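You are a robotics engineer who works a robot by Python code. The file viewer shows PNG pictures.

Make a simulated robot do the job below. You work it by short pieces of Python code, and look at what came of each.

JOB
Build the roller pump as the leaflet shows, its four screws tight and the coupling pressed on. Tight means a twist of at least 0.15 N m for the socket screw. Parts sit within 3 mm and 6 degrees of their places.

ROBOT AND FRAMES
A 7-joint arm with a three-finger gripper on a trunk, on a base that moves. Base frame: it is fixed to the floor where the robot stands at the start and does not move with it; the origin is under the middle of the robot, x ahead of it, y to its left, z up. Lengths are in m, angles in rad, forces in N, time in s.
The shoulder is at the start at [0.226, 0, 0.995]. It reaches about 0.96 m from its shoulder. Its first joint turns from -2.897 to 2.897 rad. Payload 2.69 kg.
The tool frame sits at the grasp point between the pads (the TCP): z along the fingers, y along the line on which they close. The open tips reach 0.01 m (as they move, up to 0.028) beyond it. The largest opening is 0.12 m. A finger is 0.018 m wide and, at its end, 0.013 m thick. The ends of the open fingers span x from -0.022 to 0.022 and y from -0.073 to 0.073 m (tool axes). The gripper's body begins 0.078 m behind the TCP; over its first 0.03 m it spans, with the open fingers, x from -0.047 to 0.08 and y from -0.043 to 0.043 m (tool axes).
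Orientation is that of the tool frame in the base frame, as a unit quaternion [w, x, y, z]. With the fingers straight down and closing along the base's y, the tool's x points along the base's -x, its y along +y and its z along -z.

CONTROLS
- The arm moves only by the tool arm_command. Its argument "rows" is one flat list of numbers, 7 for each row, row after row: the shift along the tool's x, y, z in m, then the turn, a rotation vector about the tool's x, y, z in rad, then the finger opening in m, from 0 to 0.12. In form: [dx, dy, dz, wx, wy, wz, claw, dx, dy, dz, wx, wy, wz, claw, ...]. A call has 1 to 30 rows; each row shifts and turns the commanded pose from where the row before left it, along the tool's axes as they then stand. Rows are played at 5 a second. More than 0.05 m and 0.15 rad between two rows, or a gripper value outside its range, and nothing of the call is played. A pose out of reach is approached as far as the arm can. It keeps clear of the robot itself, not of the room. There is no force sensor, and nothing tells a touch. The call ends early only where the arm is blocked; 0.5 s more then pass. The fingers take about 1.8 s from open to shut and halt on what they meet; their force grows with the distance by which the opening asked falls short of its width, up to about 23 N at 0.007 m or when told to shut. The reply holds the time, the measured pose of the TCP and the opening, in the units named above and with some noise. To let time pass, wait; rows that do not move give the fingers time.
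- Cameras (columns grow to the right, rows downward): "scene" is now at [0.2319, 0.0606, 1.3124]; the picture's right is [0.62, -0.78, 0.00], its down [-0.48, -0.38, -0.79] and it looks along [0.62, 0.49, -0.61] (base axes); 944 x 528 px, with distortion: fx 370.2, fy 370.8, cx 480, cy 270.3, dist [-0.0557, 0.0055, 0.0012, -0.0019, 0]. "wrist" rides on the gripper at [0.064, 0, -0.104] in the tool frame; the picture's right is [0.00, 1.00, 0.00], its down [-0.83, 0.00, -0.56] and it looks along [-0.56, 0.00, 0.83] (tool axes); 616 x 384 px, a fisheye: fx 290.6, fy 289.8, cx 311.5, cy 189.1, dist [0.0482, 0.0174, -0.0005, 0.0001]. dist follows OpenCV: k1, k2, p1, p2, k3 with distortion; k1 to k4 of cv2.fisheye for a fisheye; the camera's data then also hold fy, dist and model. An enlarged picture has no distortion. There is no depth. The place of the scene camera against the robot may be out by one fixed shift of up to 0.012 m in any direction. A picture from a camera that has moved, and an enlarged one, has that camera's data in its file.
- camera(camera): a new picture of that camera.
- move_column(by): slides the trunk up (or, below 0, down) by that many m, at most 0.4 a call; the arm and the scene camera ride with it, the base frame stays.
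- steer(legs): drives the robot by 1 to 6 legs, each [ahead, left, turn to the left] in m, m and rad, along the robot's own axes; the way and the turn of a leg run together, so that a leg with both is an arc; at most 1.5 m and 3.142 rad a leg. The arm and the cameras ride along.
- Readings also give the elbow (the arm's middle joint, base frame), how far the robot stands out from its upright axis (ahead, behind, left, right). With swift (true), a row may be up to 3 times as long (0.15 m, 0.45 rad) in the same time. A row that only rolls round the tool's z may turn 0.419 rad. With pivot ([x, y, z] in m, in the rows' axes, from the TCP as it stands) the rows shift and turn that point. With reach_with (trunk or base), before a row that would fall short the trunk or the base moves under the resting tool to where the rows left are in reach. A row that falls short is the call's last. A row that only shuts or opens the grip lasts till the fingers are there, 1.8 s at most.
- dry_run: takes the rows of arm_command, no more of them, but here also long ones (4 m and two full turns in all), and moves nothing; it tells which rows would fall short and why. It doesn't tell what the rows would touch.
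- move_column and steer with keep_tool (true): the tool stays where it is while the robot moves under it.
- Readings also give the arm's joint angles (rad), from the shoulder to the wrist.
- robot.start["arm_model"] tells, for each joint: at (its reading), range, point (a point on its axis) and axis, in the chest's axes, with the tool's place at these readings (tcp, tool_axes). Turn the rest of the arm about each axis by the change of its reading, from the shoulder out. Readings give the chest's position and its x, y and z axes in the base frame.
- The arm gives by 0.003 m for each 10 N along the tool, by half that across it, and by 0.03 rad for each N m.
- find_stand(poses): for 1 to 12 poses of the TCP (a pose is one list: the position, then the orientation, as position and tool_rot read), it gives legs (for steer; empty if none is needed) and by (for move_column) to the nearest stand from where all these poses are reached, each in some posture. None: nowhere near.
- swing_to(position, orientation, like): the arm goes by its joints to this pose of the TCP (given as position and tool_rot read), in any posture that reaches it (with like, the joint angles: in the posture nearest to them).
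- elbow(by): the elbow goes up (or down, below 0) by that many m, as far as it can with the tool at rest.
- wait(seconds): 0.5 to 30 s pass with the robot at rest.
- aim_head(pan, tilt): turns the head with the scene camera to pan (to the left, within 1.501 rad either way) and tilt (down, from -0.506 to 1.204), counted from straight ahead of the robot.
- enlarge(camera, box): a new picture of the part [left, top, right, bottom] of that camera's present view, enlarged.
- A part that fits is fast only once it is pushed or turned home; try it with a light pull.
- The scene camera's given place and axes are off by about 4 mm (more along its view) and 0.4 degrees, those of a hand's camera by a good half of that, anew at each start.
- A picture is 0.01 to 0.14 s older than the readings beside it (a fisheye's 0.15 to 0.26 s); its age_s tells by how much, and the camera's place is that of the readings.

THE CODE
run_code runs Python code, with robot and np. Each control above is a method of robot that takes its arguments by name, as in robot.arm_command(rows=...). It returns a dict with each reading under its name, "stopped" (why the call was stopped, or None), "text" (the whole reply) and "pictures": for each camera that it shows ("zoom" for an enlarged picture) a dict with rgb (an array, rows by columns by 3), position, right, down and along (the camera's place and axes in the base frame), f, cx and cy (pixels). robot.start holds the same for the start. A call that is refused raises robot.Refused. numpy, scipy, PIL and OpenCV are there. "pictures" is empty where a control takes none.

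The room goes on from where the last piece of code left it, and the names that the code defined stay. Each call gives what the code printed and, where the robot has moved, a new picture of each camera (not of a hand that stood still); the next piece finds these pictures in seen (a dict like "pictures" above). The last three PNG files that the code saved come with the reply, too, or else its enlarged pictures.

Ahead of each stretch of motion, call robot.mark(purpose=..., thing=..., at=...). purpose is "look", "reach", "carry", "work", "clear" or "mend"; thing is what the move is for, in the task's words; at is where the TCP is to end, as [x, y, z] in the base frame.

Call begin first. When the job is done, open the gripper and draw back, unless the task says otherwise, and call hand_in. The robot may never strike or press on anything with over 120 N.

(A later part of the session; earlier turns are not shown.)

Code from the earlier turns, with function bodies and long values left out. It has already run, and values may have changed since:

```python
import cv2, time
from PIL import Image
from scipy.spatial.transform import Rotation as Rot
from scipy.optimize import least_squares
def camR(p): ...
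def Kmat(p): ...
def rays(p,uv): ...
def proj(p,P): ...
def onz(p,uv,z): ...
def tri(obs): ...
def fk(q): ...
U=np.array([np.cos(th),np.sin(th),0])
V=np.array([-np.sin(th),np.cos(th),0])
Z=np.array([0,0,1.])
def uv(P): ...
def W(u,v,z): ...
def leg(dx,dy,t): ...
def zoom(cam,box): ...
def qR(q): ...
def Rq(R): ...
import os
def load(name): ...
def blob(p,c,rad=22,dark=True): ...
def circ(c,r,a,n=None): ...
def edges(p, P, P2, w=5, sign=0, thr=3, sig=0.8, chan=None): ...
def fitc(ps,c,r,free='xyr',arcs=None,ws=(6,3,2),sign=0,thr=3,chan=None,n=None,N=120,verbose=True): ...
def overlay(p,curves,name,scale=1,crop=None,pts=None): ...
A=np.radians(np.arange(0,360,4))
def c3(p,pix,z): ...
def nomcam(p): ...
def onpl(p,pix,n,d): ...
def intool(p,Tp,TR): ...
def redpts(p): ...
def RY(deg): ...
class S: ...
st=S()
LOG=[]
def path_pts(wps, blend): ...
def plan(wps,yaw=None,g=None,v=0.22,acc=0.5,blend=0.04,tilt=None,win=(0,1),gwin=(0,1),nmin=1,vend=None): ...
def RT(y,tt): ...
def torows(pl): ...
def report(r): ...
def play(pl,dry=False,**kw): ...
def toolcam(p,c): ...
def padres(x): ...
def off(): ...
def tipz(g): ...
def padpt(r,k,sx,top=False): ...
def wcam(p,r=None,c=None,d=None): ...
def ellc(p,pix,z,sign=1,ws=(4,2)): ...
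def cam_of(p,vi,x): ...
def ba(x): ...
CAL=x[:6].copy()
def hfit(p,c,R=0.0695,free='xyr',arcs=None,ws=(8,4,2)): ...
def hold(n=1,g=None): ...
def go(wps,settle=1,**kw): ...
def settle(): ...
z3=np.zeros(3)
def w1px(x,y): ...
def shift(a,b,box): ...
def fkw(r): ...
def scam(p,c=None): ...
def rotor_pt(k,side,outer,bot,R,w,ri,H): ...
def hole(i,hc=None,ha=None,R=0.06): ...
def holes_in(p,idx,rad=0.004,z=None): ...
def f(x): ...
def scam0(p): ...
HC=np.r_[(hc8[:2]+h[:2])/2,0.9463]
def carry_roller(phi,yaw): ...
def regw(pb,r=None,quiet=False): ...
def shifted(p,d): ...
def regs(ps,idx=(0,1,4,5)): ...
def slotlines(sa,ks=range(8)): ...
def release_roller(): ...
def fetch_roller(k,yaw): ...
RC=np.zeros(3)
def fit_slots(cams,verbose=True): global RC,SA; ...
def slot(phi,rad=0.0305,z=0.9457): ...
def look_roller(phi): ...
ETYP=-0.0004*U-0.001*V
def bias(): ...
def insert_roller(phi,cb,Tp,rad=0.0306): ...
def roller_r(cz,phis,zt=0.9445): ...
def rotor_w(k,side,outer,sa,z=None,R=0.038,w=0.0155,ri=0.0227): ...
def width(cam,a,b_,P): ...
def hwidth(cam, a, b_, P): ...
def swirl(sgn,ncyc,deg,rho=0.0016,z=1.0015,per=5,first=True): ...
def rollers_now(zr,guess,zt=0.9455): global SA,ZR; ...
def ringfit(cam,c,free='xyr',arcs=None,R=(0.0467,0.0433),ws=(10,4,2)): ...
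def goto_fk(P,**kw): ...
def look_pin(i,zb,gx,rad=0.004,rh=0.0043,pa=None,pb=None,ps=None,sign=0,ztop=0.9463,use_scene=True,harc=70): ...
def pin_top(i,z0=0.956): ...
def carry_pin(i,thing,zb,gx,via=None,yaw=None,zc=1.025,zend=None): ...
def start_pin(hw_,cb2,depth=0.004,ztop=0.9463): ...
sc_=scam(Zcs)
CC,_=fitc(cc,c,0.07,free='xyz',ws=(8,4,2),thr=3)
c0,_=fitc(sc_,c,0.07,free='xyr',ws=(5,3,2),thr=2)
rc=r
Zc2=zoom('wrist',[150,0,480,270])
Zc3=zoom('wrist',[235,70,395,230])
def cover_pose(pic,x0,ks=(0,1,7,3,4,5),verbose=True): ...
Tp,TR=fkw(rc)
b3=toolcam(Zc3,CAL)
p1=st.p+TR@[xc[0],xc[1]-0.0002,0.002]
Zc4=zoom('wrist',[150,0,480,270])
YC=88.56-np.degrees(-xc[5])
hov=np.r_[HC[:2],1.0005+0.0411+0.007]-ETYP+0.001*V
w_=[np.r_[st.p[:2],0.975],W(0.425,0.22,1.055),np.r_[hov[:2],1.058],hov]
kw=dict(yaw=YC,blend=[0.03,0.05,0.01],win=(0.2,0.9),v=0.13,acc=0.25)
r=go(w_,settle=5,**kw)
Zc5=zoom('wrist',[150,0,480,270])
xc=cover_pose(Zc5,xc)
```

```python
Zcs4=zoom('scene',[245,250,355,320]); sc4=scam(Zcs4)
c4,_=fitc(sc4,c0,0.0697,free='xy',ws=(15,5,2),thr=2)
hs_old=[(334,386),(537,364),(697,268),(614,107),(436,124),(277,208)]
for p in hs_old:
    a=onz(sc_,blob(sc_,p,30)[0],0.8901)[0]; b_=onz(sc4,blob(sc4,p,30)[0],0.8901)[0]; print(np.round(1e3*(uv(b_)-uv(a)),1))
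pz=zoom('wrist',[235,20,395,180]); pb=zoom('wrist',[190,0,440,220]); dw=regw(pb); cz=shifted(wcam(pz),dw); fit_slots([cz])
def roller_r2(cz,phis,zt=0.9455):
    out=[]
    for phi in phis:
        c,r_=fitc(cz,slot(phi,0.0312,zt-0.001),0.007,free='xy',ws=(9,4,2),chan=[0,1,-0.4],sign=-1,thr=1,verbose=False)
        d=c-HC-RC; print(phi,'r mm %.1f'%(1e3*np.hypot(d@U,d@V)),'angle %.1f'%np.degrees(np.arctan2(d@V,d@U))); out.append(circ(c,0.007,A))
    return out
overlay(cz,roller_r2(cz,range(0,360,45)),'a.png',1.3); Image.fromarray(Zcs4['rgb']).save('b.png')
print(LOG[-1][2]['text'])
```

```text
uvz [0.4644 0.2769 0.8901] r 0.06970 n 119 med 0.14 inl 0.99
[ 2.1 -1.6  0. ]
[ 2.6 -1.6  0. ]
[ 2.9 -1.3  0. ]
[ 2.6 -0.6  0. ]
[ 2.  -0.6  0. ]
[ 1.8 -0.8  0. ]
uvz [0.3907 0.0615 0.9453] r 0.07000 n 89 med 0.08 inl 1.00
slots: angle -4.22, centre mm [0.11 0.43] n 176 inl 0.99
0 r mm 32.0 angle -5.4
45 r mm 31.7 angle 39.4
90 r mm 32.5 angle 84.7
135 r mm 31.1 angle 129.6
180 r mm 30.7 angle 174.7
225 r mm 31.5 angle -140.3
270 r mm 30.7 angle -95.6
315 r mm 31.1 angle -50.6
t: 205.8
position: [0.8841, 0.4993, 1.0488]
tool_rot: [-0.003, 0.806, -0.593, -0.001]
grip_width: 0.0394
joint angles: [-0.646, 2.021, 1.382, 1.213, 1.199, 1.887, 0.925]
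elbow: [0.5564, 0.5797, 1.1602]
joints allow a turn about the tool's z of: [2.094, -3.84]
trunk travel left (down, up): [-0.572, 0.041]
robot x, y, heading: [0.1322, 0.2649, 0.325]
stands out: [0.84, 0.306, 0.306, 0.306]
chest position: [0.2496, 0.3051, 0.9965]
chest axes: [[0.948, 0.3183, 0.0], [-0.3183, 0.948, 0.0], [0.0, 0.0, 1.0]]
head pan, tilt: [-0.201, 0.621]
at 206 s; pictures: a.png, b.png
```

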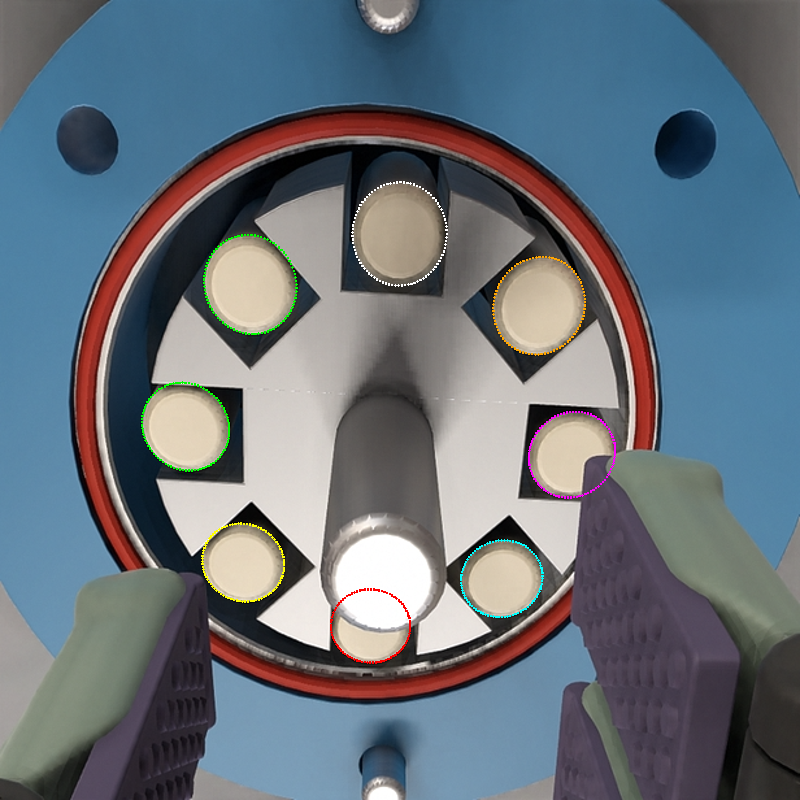

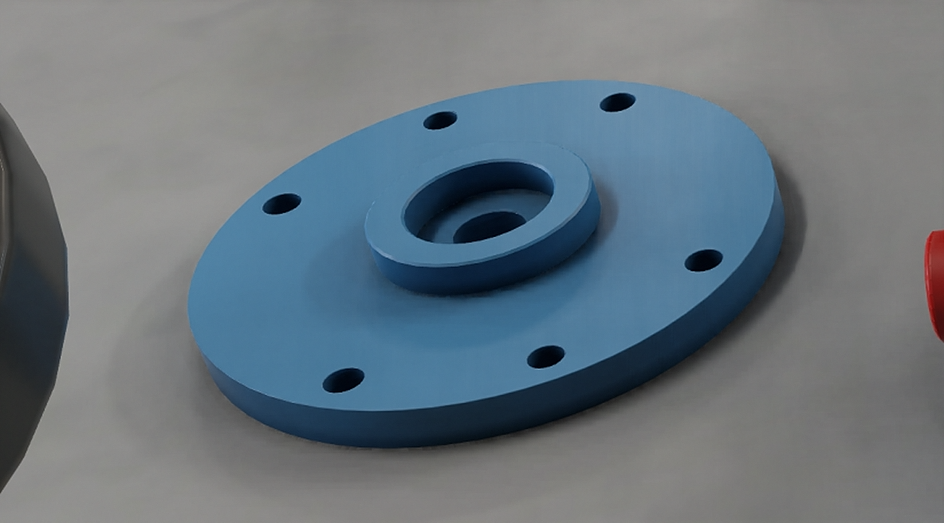

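```python
CC2=W(0.464,0.2775,0.8912)
tg=np.r_[CC2[:2],0.921]+0.0018*U+0.0005*V
robot.mark(purpose='mend',thing='cover',at=tg.tolist())
r=go([W(0.425,0.22,1.03),tg+[0,0,0.04],tg],yaw=21.6,g=0.066,blend=[0.06,0.025],win=(0.1,0.8),gwin=(0.15,0.75),v=0.2,acc=0.4,settle=4)
Zc2=zoom('wrist',[150,0,480,270]); Tp,TR=fkw(r); xc=cover_pose(Zc2,np.r_[TR.T@(CC2-Tp),0,0,0])
```

```text
t 209.1 cmd [0.4658 0.278  0.921 ] yaw 21.6 | fk-cmd mm [-0.7 -2.  -0.6] read-cmd [ 0.7 -1.   0.3] rot mrad [-2.4  2.6  4. ] grip 0.0657
   q [-0.726, 1.78, 1.463, 0.838, 1.482, 1.792, 2.625] elbow [0.1152 0.2904 1.0746] chest [0.2496, 0.3051, 0.9965] 
cover in tool mm [ 0.15  1.89 28.96] rot deg [ 0.   -0.02  0.11] hole r 0.00453 n 293 inl 0.86
at 209 s; pictures: scene, wrist, 396_zoom.png
```

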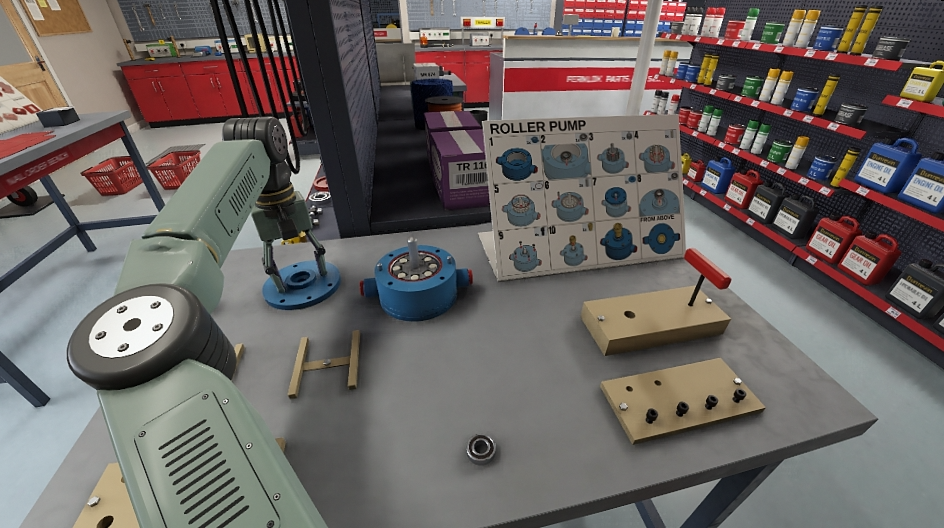

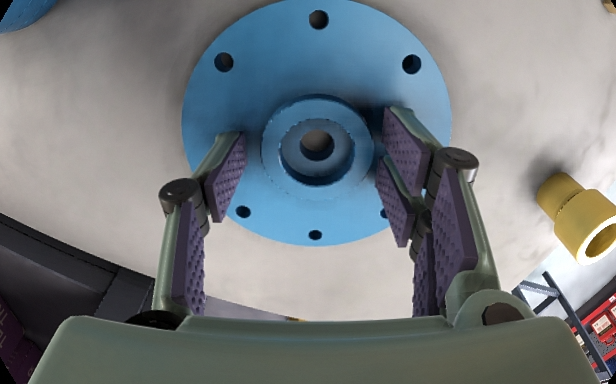

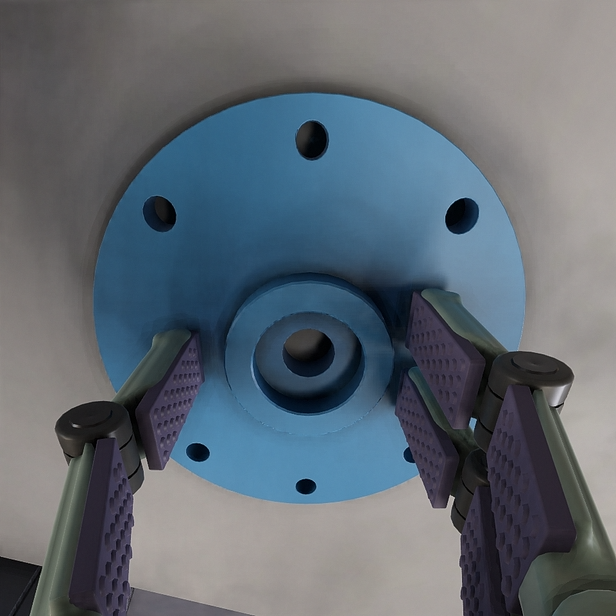

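```python
p1=st.p+TR@[xc[0],xc[1]-0.0003,0.0]
r=play([(p1,21.6,z3,0.064)]+[(p1,21.6,z3,0.0)]*4)
def cov_now(xc):
    pic=zoom('wrist',[150,0,480,270]); x=cover_pose(pic,xc); Tp,TR=fkw(st.r); print('   cover world',uv(Tp+TR@x[:3])); return x
xc=cov_now([0,0,0.029,0,0,0]); z0_=xc[2]
for i in range(4):
    r=play([(st.p+[0,0,0.001],21.6,z3,0.0)]+[(st.p+[0,0,0.002],21.6,z3,0.0)]*3)
    xc=cov_now(xc)
    if xc[2]-z0_>0.0015: break
```

```text
t 210.6 cmd [0.4651 0.2794 0.921 ] yaw 21.6 | fk-cmd mm [-1.3 -1.5 -0.4] read-cmd [-1.8 -0.9  1. ] rot mrad [-0.7 -2.7  4. ] grip 0.0537
   q [-0.738, 1.78, 1.461, 0.855, 1.482, 1.787, 2.62] elbow [0.1114 0.2929 1.0716] chest [0.2496, 0.3052, 0.9966] 
cover in tool mm [ 0.02  0.13 29.37] rot deg [-0.03  0.32  0.09] hole r 0.00448 n 262 inl 0.83
   cover world [0.4638 0.278  0.8912]
t 211.5 cmd [0.4651 0.2794 0.923 ] yaw 21.6 | fk-cmd mm [-1.2 -1.1 -2.7] read-cmd [-1.5 -0.9 -1. ] rot mrad [-0.9  2.   6.2] grip 0.0537
   q [-0.733, 1.78, 1.463, 0.845, 1.482, 1.791, 2.623] elbow [0.1119 0.2929 1.0772] chest [0.2497, 0.3053, 0.9965] 
cover in tool mm [ 0.01  0.13 29.37] rot deg [0.   0.11 0.12] hole r 0.0045 n 262 inl 0.83
   cover world [0.4637 0.2784 0.8909]
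t 212.4 cmd [0.4651 0.2794 0.925 ] yaw 21.6 | fk-cmd mm [-0.4 -1.4 -3.4] read-cmd [ 2.  -0.6 -4.3] rot mrad [-0.7  0.2  6. ] grip 0.0537
   q [-0.73, 1.782, 1.463, 0.84, 1.482, 1.791, 2.625] elbow [0.1129 0.2913 1.075 ] chest [0.2501, 0.3055, 0.9964] 
cover in tool mm [ 0.03  0.13 29.46] rot deg [0.01 0.13 0.1 ] hole r 0.00449 n 262 inl 0.84
   cover world [0.4646 0.2781 0.8921]
t 213.3 cmd [0.4651 0.2794 0.927 ] yaw 21.6 | fk-cmd mm [-0.4 -0.8 -4.9] read-cmd [ 2.  -0.2 -5.9] rot mrad [-1.8 -2.9  5.7] grip 0.0537
   q [-0.733, 1.782, 1.461, 0.843, 1.482, 1.789, 2.625] elbow [0.1133 0.2897 1.0774] chest [0.25, 0.305, 0.9967] 
cover in tool mm [ 0.08  0.12 29.74] rot deg [-0.02  0.25  0.12] hole r 0.00451 n 268 inl 0.82
   cover world [0.4646 0.2786 0.8923]
t 214.2 cmd [0.4651 0.2794 0.929 ] yaw 21.6 | fk-cmd mm [-0.9 -2.  -4.6] read-cmd [ 0.8  0.1 -4.9] rot mrad [-2.3 -3.1  4.9] grip 0.0537
   q [-0.733, 1.785, 1.459, 0.845, 1.48, 1.792, 2.623] elbow [0.1122 0.293  1.0784] chest [0.25, 0.305, 0.9967] 
cover in tool mm [ 0.28  0.09 31.7 ] rot deg [-0.    0.3   0.07] hole r 0.00452 n 263 inl 0.85
   cover world [0.464  0.2773 0.8927]
at 214 s; pictures: scene, wrist, 403_zoom.png, 405_zoom.png, 407_zoom.png
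```

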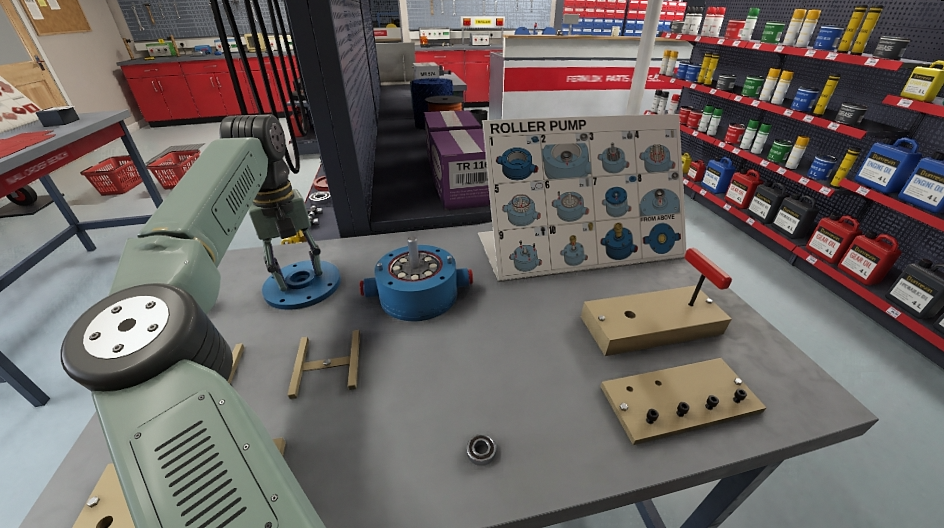

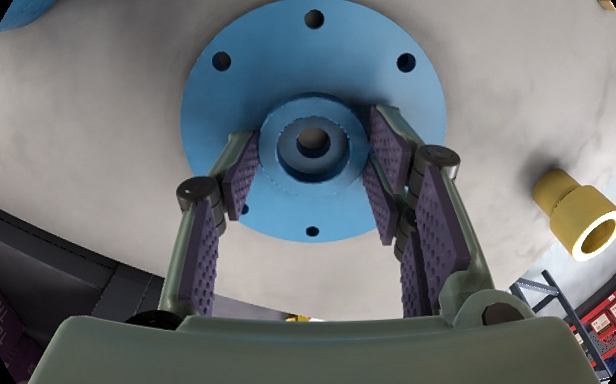

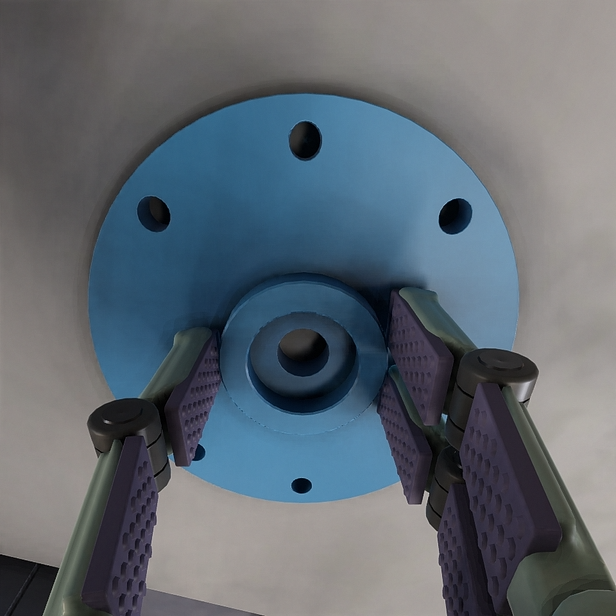

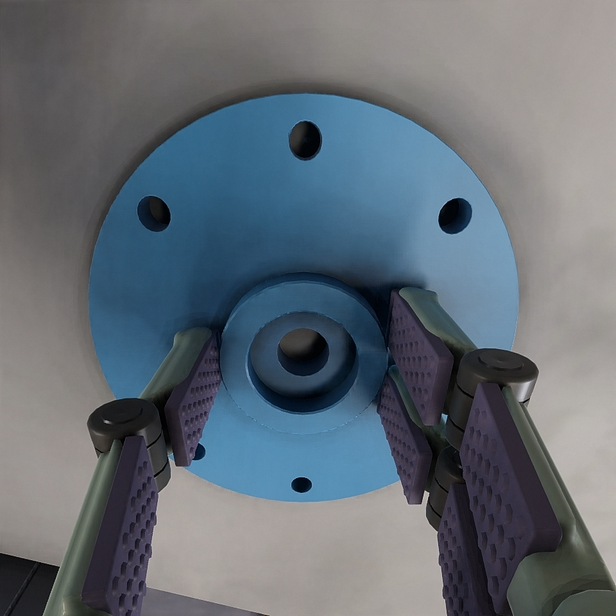

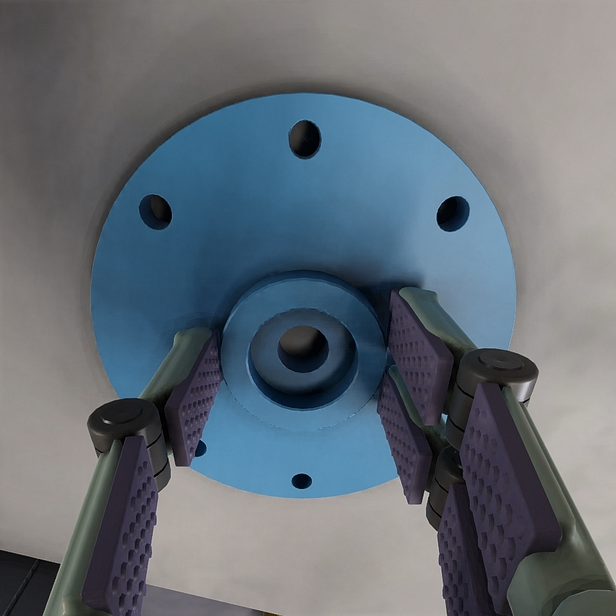

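```python
fs=[f_[:-4] for f_ in sorted(os.listdir('pics')) if f_.endswith('scene.png')]
ref=load('039_scene')
def ecc(a,b_,box):
    x0,y0,x1,y1=box; A_=cv2.GaussianBlur(a['rgb'][y0:y1,x0:x1].mean(2).astype(np.float32),(0,0),1); B_=cv2.GaussianBlur(b_['rgb'][y0:y1,x0:x1].mean(2).astype(np.float32),(0,0),1)
    w=np.eye(2,3,dtype=np.float32)
    try: cv2.findTransformECC(A_,B_,w,cv2.MOTION_TRANSLATION,(3,60,1e-6))
    except: return np.array([np.nan]*2)
    return np.round(w[:,2],2)
for f_ in fs:
    n=int(f_[:3])
    if 85<=n<=125 or 236<=n<=292 or n>=376:
        p=load(f_); print(f_,'far',ecc(ref,p,(760,20,930,200)),'near',ecc(ref,p,(760,400,900,500)),p['position'][2])
```

```text
085_scene far [0.05 0.15] near [0.06 0.08] 1.3157
089_scene far [-0.13  0.2 ] near [-0.1 -0.1] 1.3158
095_scene far [-0.13  0.2 ] near [-0.1  -0.09] 1.3158
099_scene far [-0.1   0.28] near [-0.74  0.42] 1.3167
100_scene far [-0.11  0.26] near [-0.83  0.48] 1.3167
104_scene far [-0.11  0.24] near [-0.8   0.45] 1.3167
109_scene far [ 0.12 -0.07] near [-0.1   0.63] 1.3164
114_scene far [ 0.19 -0.23] near [0.12 0.36] 1.3156
119_scene far [ 0.09 -0.14] near [0.01 0.26] 1.3157
123_scene far [-0.04  0.11] near [-0.1   0.09] 1.3158
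236_scene far [-0.01  0.06] near [-0.27  0.22] 1.3161
241_scene far [-0.05  0.13] near [-0.4   0.25] 1.3161
247_scene far [0.02 0.01] near [-0.12  0.14] 1.316
253_scene far [0.01 0.16] near [-0.58  1.03] 1.3175
258_scene far [-0.05  0.09] near [ 0.02 -0.13] 1.3155
268_scene far [ 0.25 -0.36] near [0.53 0.07] 1.3151
277_scene far [ 0.24 -0.31] near [0.3  0.17] 1.3151
283_scene far [ 0.03 -0.  ] near [ 0.1  -0.09] 1.3154
291_scene far [ 0.13 -0.18] near [ 0.22 -0.31] 1.3148
380_scene far [-0.12  0.25] near [-0.62  0.49] 1.3167
384_scene far [-0.05  0.19] near [-0.58  0.49] 1.3167
391_scene far [-0.1   0.24] near [-0.66  0.53] 1.3167
397_scene far [-0.11  0.25] near [-0.71  0.55] 1.3167
408_scene far [0.13 0.01] near [-0.08  0.7 ] 1.3164
at 214 s; pictures: none, as the robot has not moved
```

```python
for p,R,r_ in LOG:
    if 20<r_['t']<36 or 120<r_['t']<160 or r_['t']>199 or 180<r_['t']<185:
        e=(fkw(r_)[0]-p)[2]
        print(r_['t'],uv(p).round(3),'lag %.1f'%(e*1e3),'pitch',r_['chest axes'][0][2],r_['chest axes'][1][2],'chest',r_['chest position'],r_['trunk travel left (down, up)'][1],r_['grip_width'])
Zcs5=zoom('scene',[245,250,355,320]); sc5=scam(Zcs5)
for p in [(343,380),(545,357),(703,261),(282,204)]:
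    a=onz(sc4,blob(sc4,p,30)[0],0.8901)[0]; b_=onz(sc5,blob(sc5,p,30)[0],0.8901)[0]; print(np.round(1e3*(uv(b_)-uv(a)),1))
print('port',shift(Zcs4,Zcs5,(880,200,944,370)))
```

```text
23.8 [ 0.229 -0.266  1.003] lag -2.0 pitch 0.0001 0.0 chest [0.2495, 0.3058, 0.9965] 0.041 0.0344
25.3 [ 0.228 -0.266  1.003] lag -1.6 pitch 0.0 0.0 chest [0.2495, 0.3057, 0.9965] 0.041 0.0157
30.0 [0.391 0.062 1.056] lag 1.0 pitch -0.0009 0.0 chest [0.2508, 0.3052, 0.9967] 0.041 0.0157
31.9 [0.39  0.063 1.002] lag 2.0 pitch -0.001 0.0 chest [0.2505, 0.3062, 0.9966] 0.041 0.0157
33.4 [0.39  0.063 0.985] lag 3.8 pitch -0.0006 0.0001 chest [0.2503, 0.306, 0.9967] 0.041 0.0157
34.8 [0.39  0.063 0.986] lag 1.3 pitch 0.0 0.0 chest [0.249, 0.3058, 0.9952] 0.041 0.0283
121.0 [0.391 0.063 0.995] lag 0.2 pitch 0.0 0.0 chest [0.25, 0.3051, 0.9962] 0.041 0.03
122.3 [0.392 0.065 0.995] lag -0.1 pitch -0.0002 0.0001 chest [0.2502, 0.3051, 0.9961] 0.041 0.0158
125.4 [0.392 0.065 0.995] lag 0.4 pitch 0.0 0.0001 chest [0.25, 0.3051, 0.9961] 0.041 0.0147
129.2 [0.392 0.064 1.001] lag -5.5 pitch -0.0009 0.0 chest [0.2512, 0.3044, 0.997] 0.041 0.0147
132.3 [0.391 0.064 0.995] lag 1.5 pitch 0.0002 0.0 chest [0.25, 0.3056, 0.9955] 0.041 0.0147
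138.4 [0.391 0.063 1.002] lag -2.2 pitch -0.0009 0.0 chest [0.2495, 0.3051, 0.9957] 0.041 0.0147
145.4 [0.389 0.062 1.006] lag 1.2 pitch -0.001 0.0 chest [0.2495, 0.3051, 0.9957] 0.041 0.0147
147.5 [0.391 0.063 1.006] lag 2.0 pitch -0.001 0.0 chest [0.2496, 0.305, 0.9957] 0.041 0.0147
153.9 [0.393 0.064 1.004] lag 1.6 pitch -0.0009 0.0 chest [0.2495, 0.3051, 0.9957] 0.041 0.0147
155.2 [0.391 0.064 0.996] lag 6.9 pitch 0.0 0.0 chest [0.2487, 0.3045, 0.996] 0.041 0.0147
156.8 [0.391 0.064 1.   ] lag 1.1 pitch 0.0 -0.0001 chest [0.2487, 0.3046, 0.9959] 0.041 0.0282
159.6 [ 0.201 -0.023  0.917] lag -0.5 pitch 0.0 0.0 chest [0.2498, 0.3044, 0.9957] 0.041 0.1043
180.3 [0.396 0.004 0.993] lag 2.1 pitch 0.0 0.0 chest [0.2493, 0.3041, 0.995] 0.041 0.0082
180.8 [0.396 0.004 0.993] lag 2.1 pitch 0.0 0.0 chest [0.2493, 0.3042, 0.995] 0.041 0.0082
182.6 [0.396 0.004 0.974] lag 1.8 pitch 0.0001 0.0 chest [0.2493, 0.3041, 0.995] 0.041 0.0082
183.5 [0.396 0.004 0.971] lag 4.3 pitch 0.0006 -0.0001 chest [0.2489, 0.3041, 0.9951] 0.041 0.0082
184.4 [0.396 0.004 0.973] lag 2.0 pitch 0.0002 0.0001 chest [0.2492, 0.304, 0.995] 0.041 0.0151
200.0 [0.462 0.282 0.922] lag 0.3 pitch 0.0 0.0 chest [0.2496, 0.3052, 0.9965] 0.041 0.0677
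201.7 [0.464 0.28  0.921] lag -0.2 pitch 0.0 0.0 chest [0.2496, 0.3052, 0.9965] 0.041 0.0537
205.8 [0.391 0.064 1.049] lag -1.0 pitch 0.0 0.0 chest [0.2496, 0.3051, 0.9965] 0.041 0.0394
209.1 [0.466 0.278 0.921] lag -0.6 pitch 0.0 0.0 chest [0.2496, 0.3051, 0.9965] 0.041 0.0657
210.6 [0.465 0.279 0.921] lag -0.4 pitch 0.0 0.0 chest [0.2496, 0.3052, 0.9966] 0.041 0.0537
211.5 [0.465 0.279 0.923] lag -2.7 pitch -0.0002 -0.0001 chest [0.2497, 0.3053, 0.9965] 0.041 0.0537
212.4 [0.465 0.279 0.925] lag -3.4 pitch -0.0008 -0.0002 chest [0.2501, 0.3055, 0.9964] 0.041 0.0537
213.3 [0.465 0.279 0.927] lag -4.9 pitch -0.0012 -0.0002 chest [0.25, 0.305, 0.9967] 0.041 0.0537
214.2 [0.465 0.279 0.929] lag -4.6 pitch -0.0011 -0.0003 chest [0.25, 0.305, 0.9967] 0.041 0.0537
[1.2 0.6 0. ]
[1.2 0.5 0. ]
[1.3 0.5 0. ]
[ 2.6 -2.6  0. ]
port [ 0.46 -1.24]
at 214 s; pictures: 409_zoom.png
```

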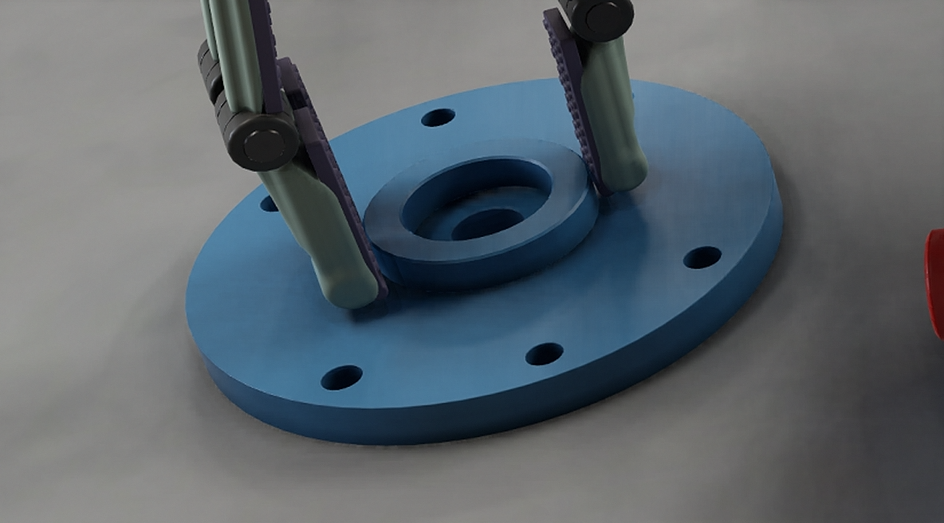

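```python
print(st.p, st.yaw, st.tilt, st.g)
r=robot.camera(camera='scene')
print(r['text'])
ps=r['pictures']['scene']
r2=robot.camera(camera='wrist')
pw=r2['pictures']['wrist']
from PIL import Image
Image.fromarray(ps['rgb']).save('s.png'); Image.fromarray(pw['rgb']).resize((1232,768)).save('w.png')
```

```text
[0.8851 0.7266 0.929 ] 21.6 [0. 0. 0.] 0.0
taken
at 214 s; pictures: s.png, w.png
```

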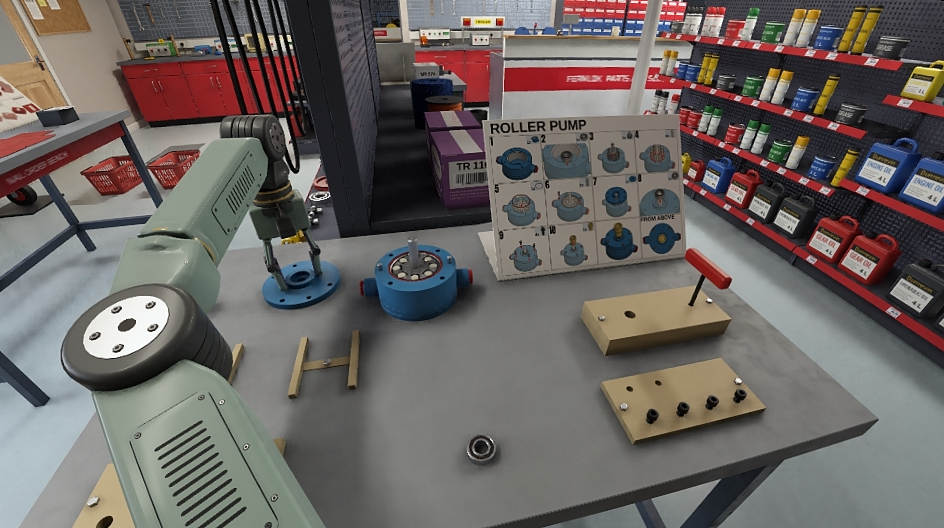

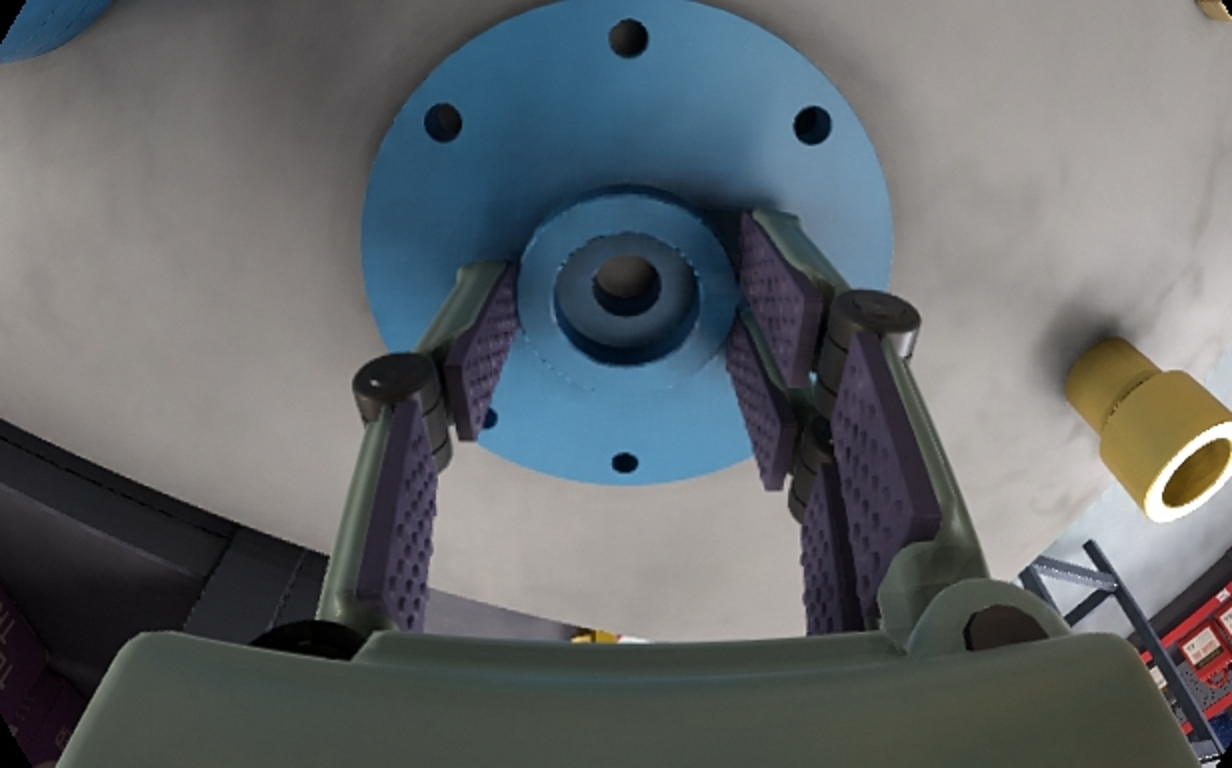

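```python
za=zoom('wrist',[170,110,290,230]); zb=zoom('wrist',[340,90,490,260]); zc=zoom('scene',[240,220,370,320])
Image.fromarray(za['rgb']).save('a.png'); Image.fromarray(zb['rgb']).save('b.png'); Image.fromarray(zc['rgb']).save('c.png')
print(za['rgb'].shape,zb['rgb'].shape,zc['rgb'].shape)
print(st.r['text'])
```

```text
(616, 616, 3) (616, 616, 3) (523, 944, 3)
t: 214.2
position: [0.8858, 0.727, 0.9241]
tool_rot: [0.001, -0.347, 0.938, -0.001]
grip_width: 0.0537
joint angles: [-0.733, 1.785, 1.459, 0.845, 1.48, 1.792, 2.623]
elbow: [0.5465, 0.6265, 1.0784]
joints allow a turn about the tool's z of: [0.349, -5.585]
trunk travel left (down, up): [-0.572, 0.041]
robot x, y, heading: [0.1322, 0.265, 0.325]
stands out: [0.913, 0.306, 0.306, 0.306]
chest position: [0.25, 0.305, 0.9967]
chest axes: [[0.948, 0.3183, -0.0011], [-0.3183, 0.948, -0.0003], [0.001, 0.0006, 1.0]]
head pan, tilt: [-0.201, 0.621]
at 214 s; pictures: a.png, b.png, c.png
```

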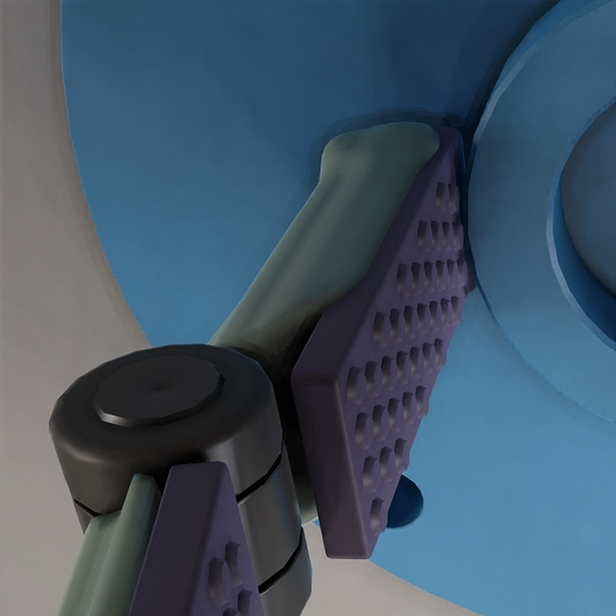

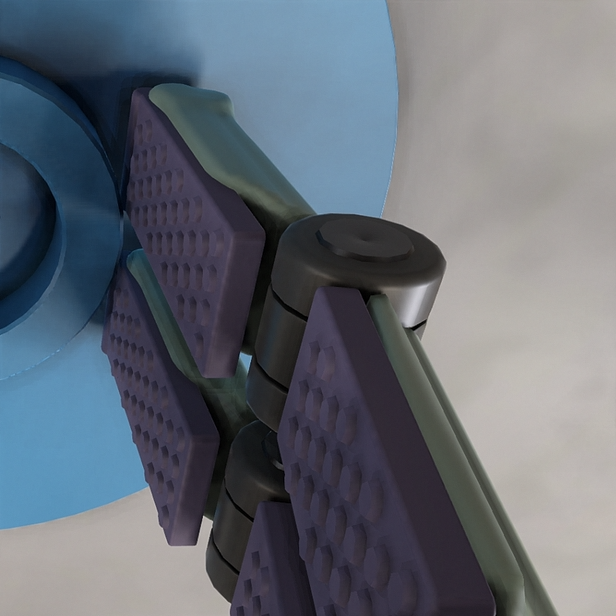

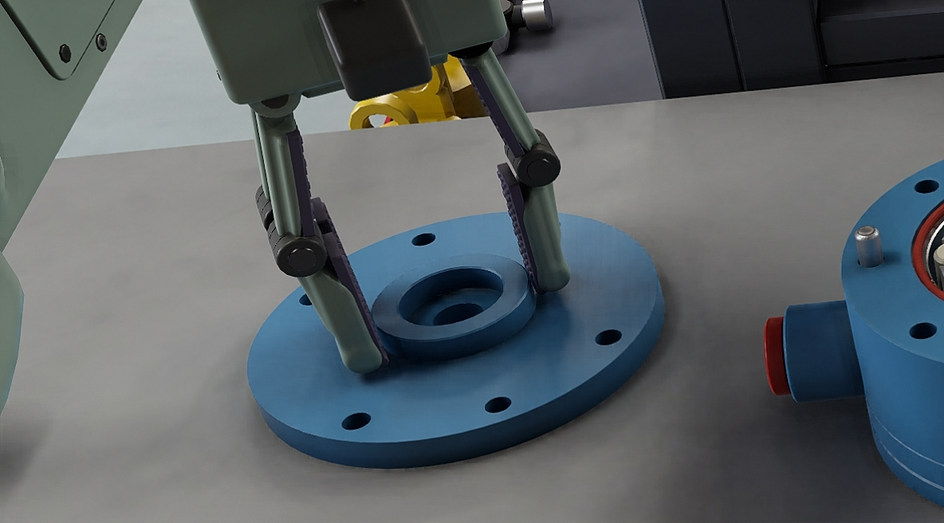

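```python
tb=toolcam(zb,CAL); ta=toolcam(za,CAL)
for nm,tc,pix,x in (('pairF front',tb,[(133,92),(234,236)],0.022),('pairF rear',tb,[(122,205),(204,376)],0.004),('pairR front',tb,[(118,258),(202,445)],-0.004),('pairR rear',tb,[(102,345),(168,545)],-0.022),
                    ('single front',ta,[(462,135),(340,378)],0.009),('single rear',ta,[(476,285),(370,556)],-0.009)):
    P=onpl(tc,np.array(pix,float),[1,0,0],x); d=P[0]-P[1]
    print(nm,np.round(P*1e3,1).tolist(),'lean deg',round(np.degrees(np.arctan2(d[1],d[2])),1))
for i,(p,R,rr) in enumerate(LOG[-14:]):
    Tp,TR=fkw(rr); print(rr['t'],uv(p),np.round(1e3*(Tp-p)[2],1),np.round(1e3*(rr['position'][2]-p[2]),1),rr['grip_width'],rr['chest axes'][0][2],rr['chest position'])
print([k for k in robot.start.keys()])
print(robot.start['text'])
```

```text
pairF front [[22.0, 26.9, 26.8], [22.0, 28.9, -19.8]] lean deg -2.4
pairF rear [[4.0, 27.7, 28.1], [4.0, 29.2, -18.5]] lean deg -1.9
pairR front [[-4.0, 27.6, 25.8], [-4.0, 29.7, -20.9]] lean deg -2.6
pairR rear [[-22.0, 27.3, 28.4], [-22.0, 28.8, -18.9]] lean deg -1.8
single front [[9.0, -26.7, 26.4], [9.0, -28.3, -19.8]] lean deg 2.0
single rear [[-9.0, -27.2, 27.5], [-9.0, -28.9, -18.6]] lean deg 2.1
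189.3 [ 0.1207 -0.2487  0.9225] -0.4 -1.5 0.0079 0.0 [0.2493, 0.3041, 0.9953]
193.6 [0.398  0.1243 0.9914] -0.3 0.8 0.0079 0.0 [0.2496, 0.3052, 0.9965]
194.7 [0.3973 0.1236 0.983 ] -0.4 -0.5 0.0079 0.0 [0.2496, 0.3051, 0.9965]
195.8 [0.3973 0.1236 0.9725] 2.4 2.9 0.0079 0.0004 [0.2493, 0.3051, 0.9967]
196.9 [0.3973 0.1236 0.9745] -0.5 -0.4 0.0161 0.0 [0.2496, 0.3051, 0.9965]
200.0 [0.4622 0.282  0.9225] 0.3 0.3 0.0677 0.0 [0.2496, 0.3052, 0.9965]
201.7 [0.4637 0.2796 0.9205] -0.2 0.3 0.0537 0.0 [0.2496, 0.3052, 0.9965]
205.8 [0.3905 0.0643 1.0486] -1.0 0.2 0.0394 0.0 [0.2496, 0.3051, 0.9965]
209.1 [0.4658 0.278  0.921 ] -0.6 0.3 0.0657 0.0 [0.2496, 0.3051, 0.9965]
210.6 [0.4651 0.2794 0.921 ] -0.4 1.0 0.0537 0.0 [0.2496, 0.3052, 0.9966]
211.5 [0.4651 0.2794 0.923 ] -2.7 -1.0 0.0537 -0.0002 [0.2497, 0.3053, 0.9965]
212.4 [0.4651 0.2794 0.925 ] -3.4 -4.3 0.0537 -0.0008 [0.2501, 0.3055, 0.9964]
213.3 [0.4651 0.2794 0.927 ] -4.9 -5.9 0.0537 -0.0012 [0.25, 0.305, 0.9967]
214.2 [0.4651 0.2794 0.929 ] -4.6 -4.9 0.0537 -0.0011 [0.25, 0.305, 0.9967]
['stopped', 'text', 't', 'position', 'tool_rot', 'grip_width', 'joint angles', 'elbow', 'trunk travel left (down, up)', 'robot x, y, heading', 'stands out', 'chest position', 'chest axes', 'head pan, tilt', 'pictures', 'arm_model']
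t: 0.0
position: [0.652, -0.059, 1.0995]
tool_rot: [0.0, 0.001, 1.0, 0.001]
grip_width: 0.12
joint angles: [-0.792, 2.019, 1.058, 1.616, 1.047, 2.007, 2.08]
elbow: [0.47, 0.2048, 1.1659]
trunk travel left (down, up): [-0.572, 0.041]
robot x, y, heading: [0.0018, 0.0005, -0.005]
stands out: [0.702, 0.306, 0.306, 0.306]
chest position: [0.1269, -0.0001, 0.9963]
chest axes: [[1.0, 0.0, 0.0], [0.0, 1.0, 0.0], [0.0, 0.0, 1.0]]
head pan, tilt: [0.674, 0.654]
at 214 s; pictures: none, as the robot has not moved
```

```python
print(xc)
xc=cov_now(xc)
robot.mark(purpose='carry',thing='cover',at=[float(x) for x in st.p])
rr=robot.wait(seconds=1.0); st.r=rr; report(rr); print(rr['chest axes'][0][2]); LOG.append((st.p.copy(),st.R.copy(),{k:v for k,v in rr.items() if k!='pictures'}))
xc=cov_now(xc)
zc2=zoom('scene',[240,220,370,320]); Image.fromarray(zc2['rgb']).save('c.png')
```

```text
[ 0.0003  0.0001  0.0317 -0.0001  0.0052  0.0012]
cover in tool mm [ 0.28  0.1  31.71] rot deg [0.   0.29 0.06] hole r 0.00452 n 262 inl 0.84
   cover world [0.464  0.2773 0.8927]
t 215.2 cmd [0.4651 0.2794 0.929 ] yaw 21.6 | fk-cmd mm [-0.9 -2.  -4.6] read-cmd [ 0.8  0.1 -4.8] rot mrad [-2.3 -3.1  4.9] grip 0.0537
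   q [-0.733, 1.785, 1.459, 0.845, 1.48, 1.792, 2.623] elbow [0.1122 0.293  1.0784] chest [0.25, 0.305, 0.9967] 
-0.0011
cover in tool mm [ 0.31  0.1  32.09] rot deg [-0.04  0.29  0.06] hole r 0.00451 n 264 inl 0.83
   cover world [0.464  0.2773 0.8923]
at 215 s; pictures: scene, wrist, c.png
```

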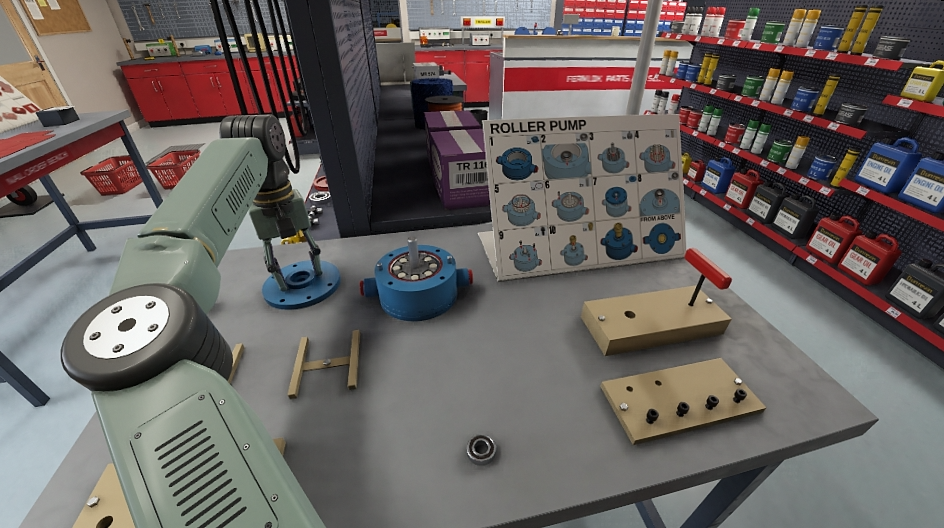

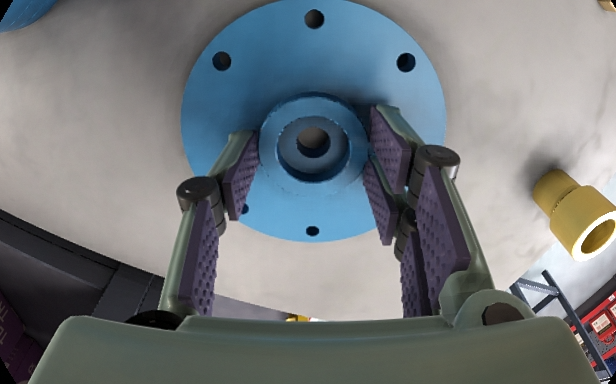

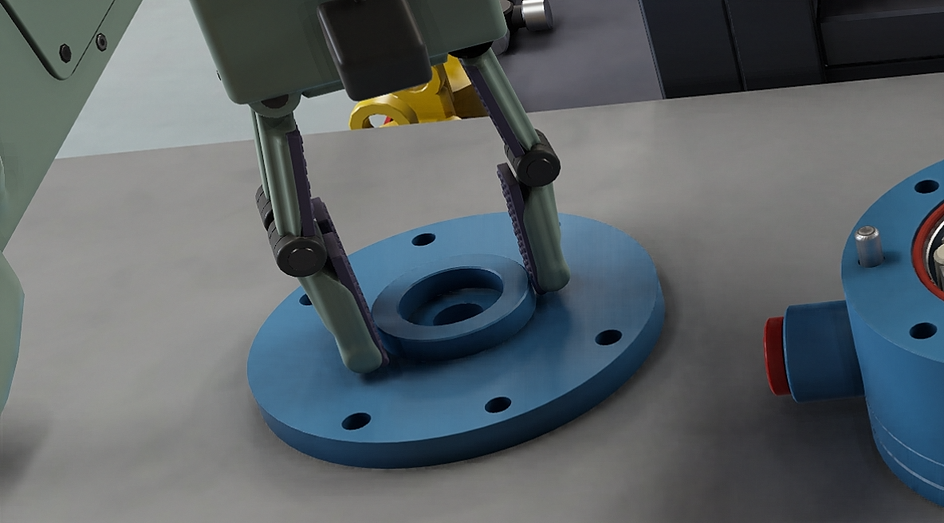

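```python
def rows_z(dzs,g=None):
    p=st.p.copy(); pl=[]
    for d in dzs:
        p=p+Z*d*1e-3; pl.append((p.copy(),st.yaw,st.tilt.copy(),st.g if g is None else g))
    return pl
robot.mark(purpose='carry',thing='cover',at=[float(x) for x in st.p+Z*0.015])
r=play(rows_z([1.5,3.5,5,3.5,1.5])); print(r['chest axes'][0][2])
xc=cov_now(xc)
zc2=zoom('scene',[240,220,370,320]); Image.fromarray(zc2['rgb']).save('c.png')
```

```text
t 216.6 cmd [0.4651 0.2794 0.944 ] yaw 21.6 | fk-cmd mm [-0.7 -1.6 -0.9] read-cmd [-0.  -1.4 -0.9] rot mrad [ 0.1 -3.8  5.2] grip 0.0003
   q [-0.714, 1.812, 1.454, 0.803, 1.475, 1.817, 2.642] elbow [0.1144 0.2843 1.0848] chest [0.2494, 0.3051, 0.997] 
0.0
cover in tool mm [ 0.49  1.36 41.87] rot deg [  0.9  -10.06  -0.04] hole r 0.00441 n 141 inl 0.72
   cover world [0.4636 0.2789 0.9012]
at 217 s; pictures: scene, wrist, c.png
```

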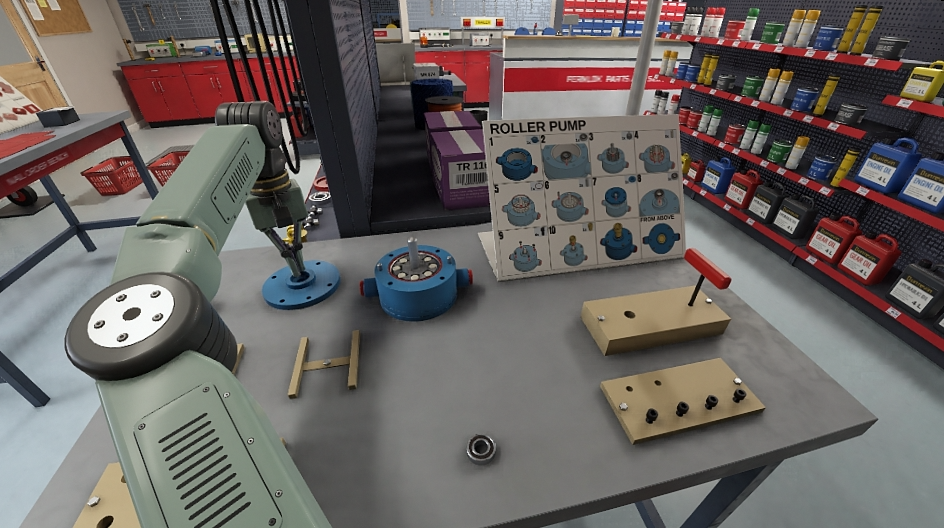

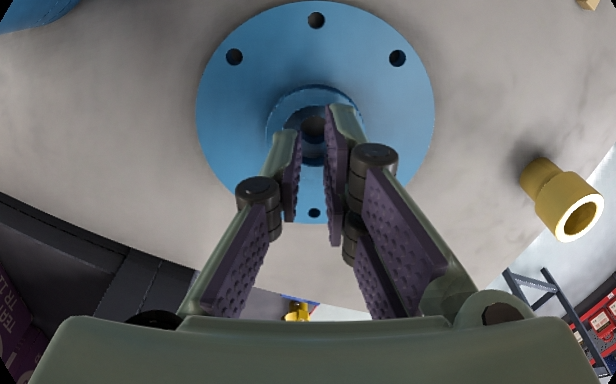

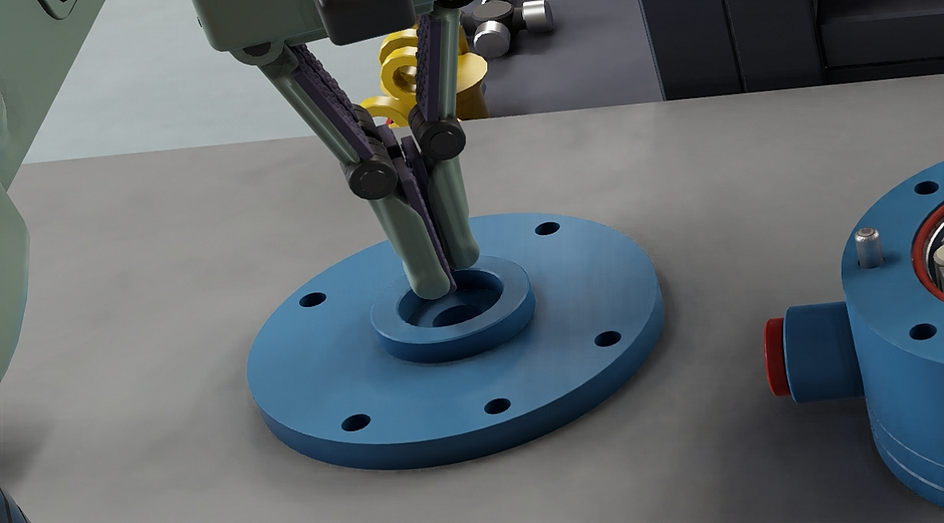

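```python
import os
print(sorted(os.listdir('.')))
p0=robot.start['pictures']['scene']
Image.fromarray(p0['rgb']).resize((1888,1056),Image.LANCZOS).save('a.png')
zb2=zoom('wrist',[240,80,400,260]); Image.fromarray(zb2['rgb']).save('b.png')
zh=zoom('scene',[200,290,400,420]); Image.fromarray(zh['rgb']).save('c.png')
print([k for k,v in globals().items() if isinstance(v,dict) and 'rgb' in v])
```

```text
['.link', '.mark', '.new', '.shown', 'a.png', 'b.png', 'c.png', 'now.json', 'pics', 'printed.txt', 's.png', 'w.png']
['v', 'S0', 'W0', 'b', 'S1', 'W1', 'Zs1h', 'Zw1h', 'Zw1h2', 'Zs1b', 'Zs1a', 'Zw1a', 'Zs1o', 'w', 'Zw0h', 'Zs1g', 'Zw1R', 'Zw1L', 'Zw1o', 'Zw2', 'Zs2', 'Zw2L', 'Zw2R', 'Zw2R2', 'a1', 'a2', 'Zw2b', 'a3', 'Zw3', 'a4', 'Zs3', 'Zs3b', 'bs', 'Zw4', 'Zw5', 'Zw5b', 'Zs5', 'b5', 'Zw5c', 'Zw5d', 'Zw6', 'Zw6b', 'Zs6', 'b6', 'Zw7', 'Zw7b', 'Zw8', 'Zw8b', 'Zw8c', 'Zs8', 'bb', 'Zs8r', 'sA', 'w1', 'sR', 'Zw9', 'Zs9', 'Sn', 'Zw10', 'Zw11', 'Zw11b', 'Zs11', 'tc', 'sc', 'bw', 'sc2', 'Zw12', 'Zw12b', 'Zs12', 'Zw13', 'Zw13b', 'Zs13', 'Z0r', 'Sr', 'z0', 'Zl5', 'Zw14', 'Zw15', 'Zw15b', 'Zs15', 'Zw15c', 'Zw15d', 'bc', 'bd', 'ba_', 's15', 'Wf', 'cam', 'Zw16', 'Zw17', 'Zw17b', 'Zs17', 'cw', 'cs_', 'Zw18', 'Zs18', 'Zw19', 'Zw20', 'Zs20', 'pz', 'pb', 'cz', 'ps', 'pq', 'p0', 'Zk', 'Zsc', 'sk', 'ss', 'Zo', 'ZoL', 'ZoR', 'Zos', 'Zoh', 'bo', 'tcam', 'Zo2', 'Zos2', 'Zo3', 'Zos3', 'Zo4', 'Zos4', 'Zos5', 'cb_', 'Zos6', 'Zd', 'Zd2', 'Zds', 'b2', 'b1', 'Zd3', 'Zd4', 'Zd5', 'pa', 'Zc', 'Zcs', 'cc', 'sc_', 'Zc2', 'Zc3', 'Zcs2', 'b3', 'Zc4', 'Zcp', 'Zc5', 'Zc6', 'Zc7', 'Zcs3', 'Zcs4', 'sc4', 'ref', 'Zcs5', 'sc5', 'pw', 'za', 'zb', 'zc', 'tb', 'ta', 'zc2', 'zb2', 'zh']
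at 217 s; pictures: a.png, b.png, c.png
```

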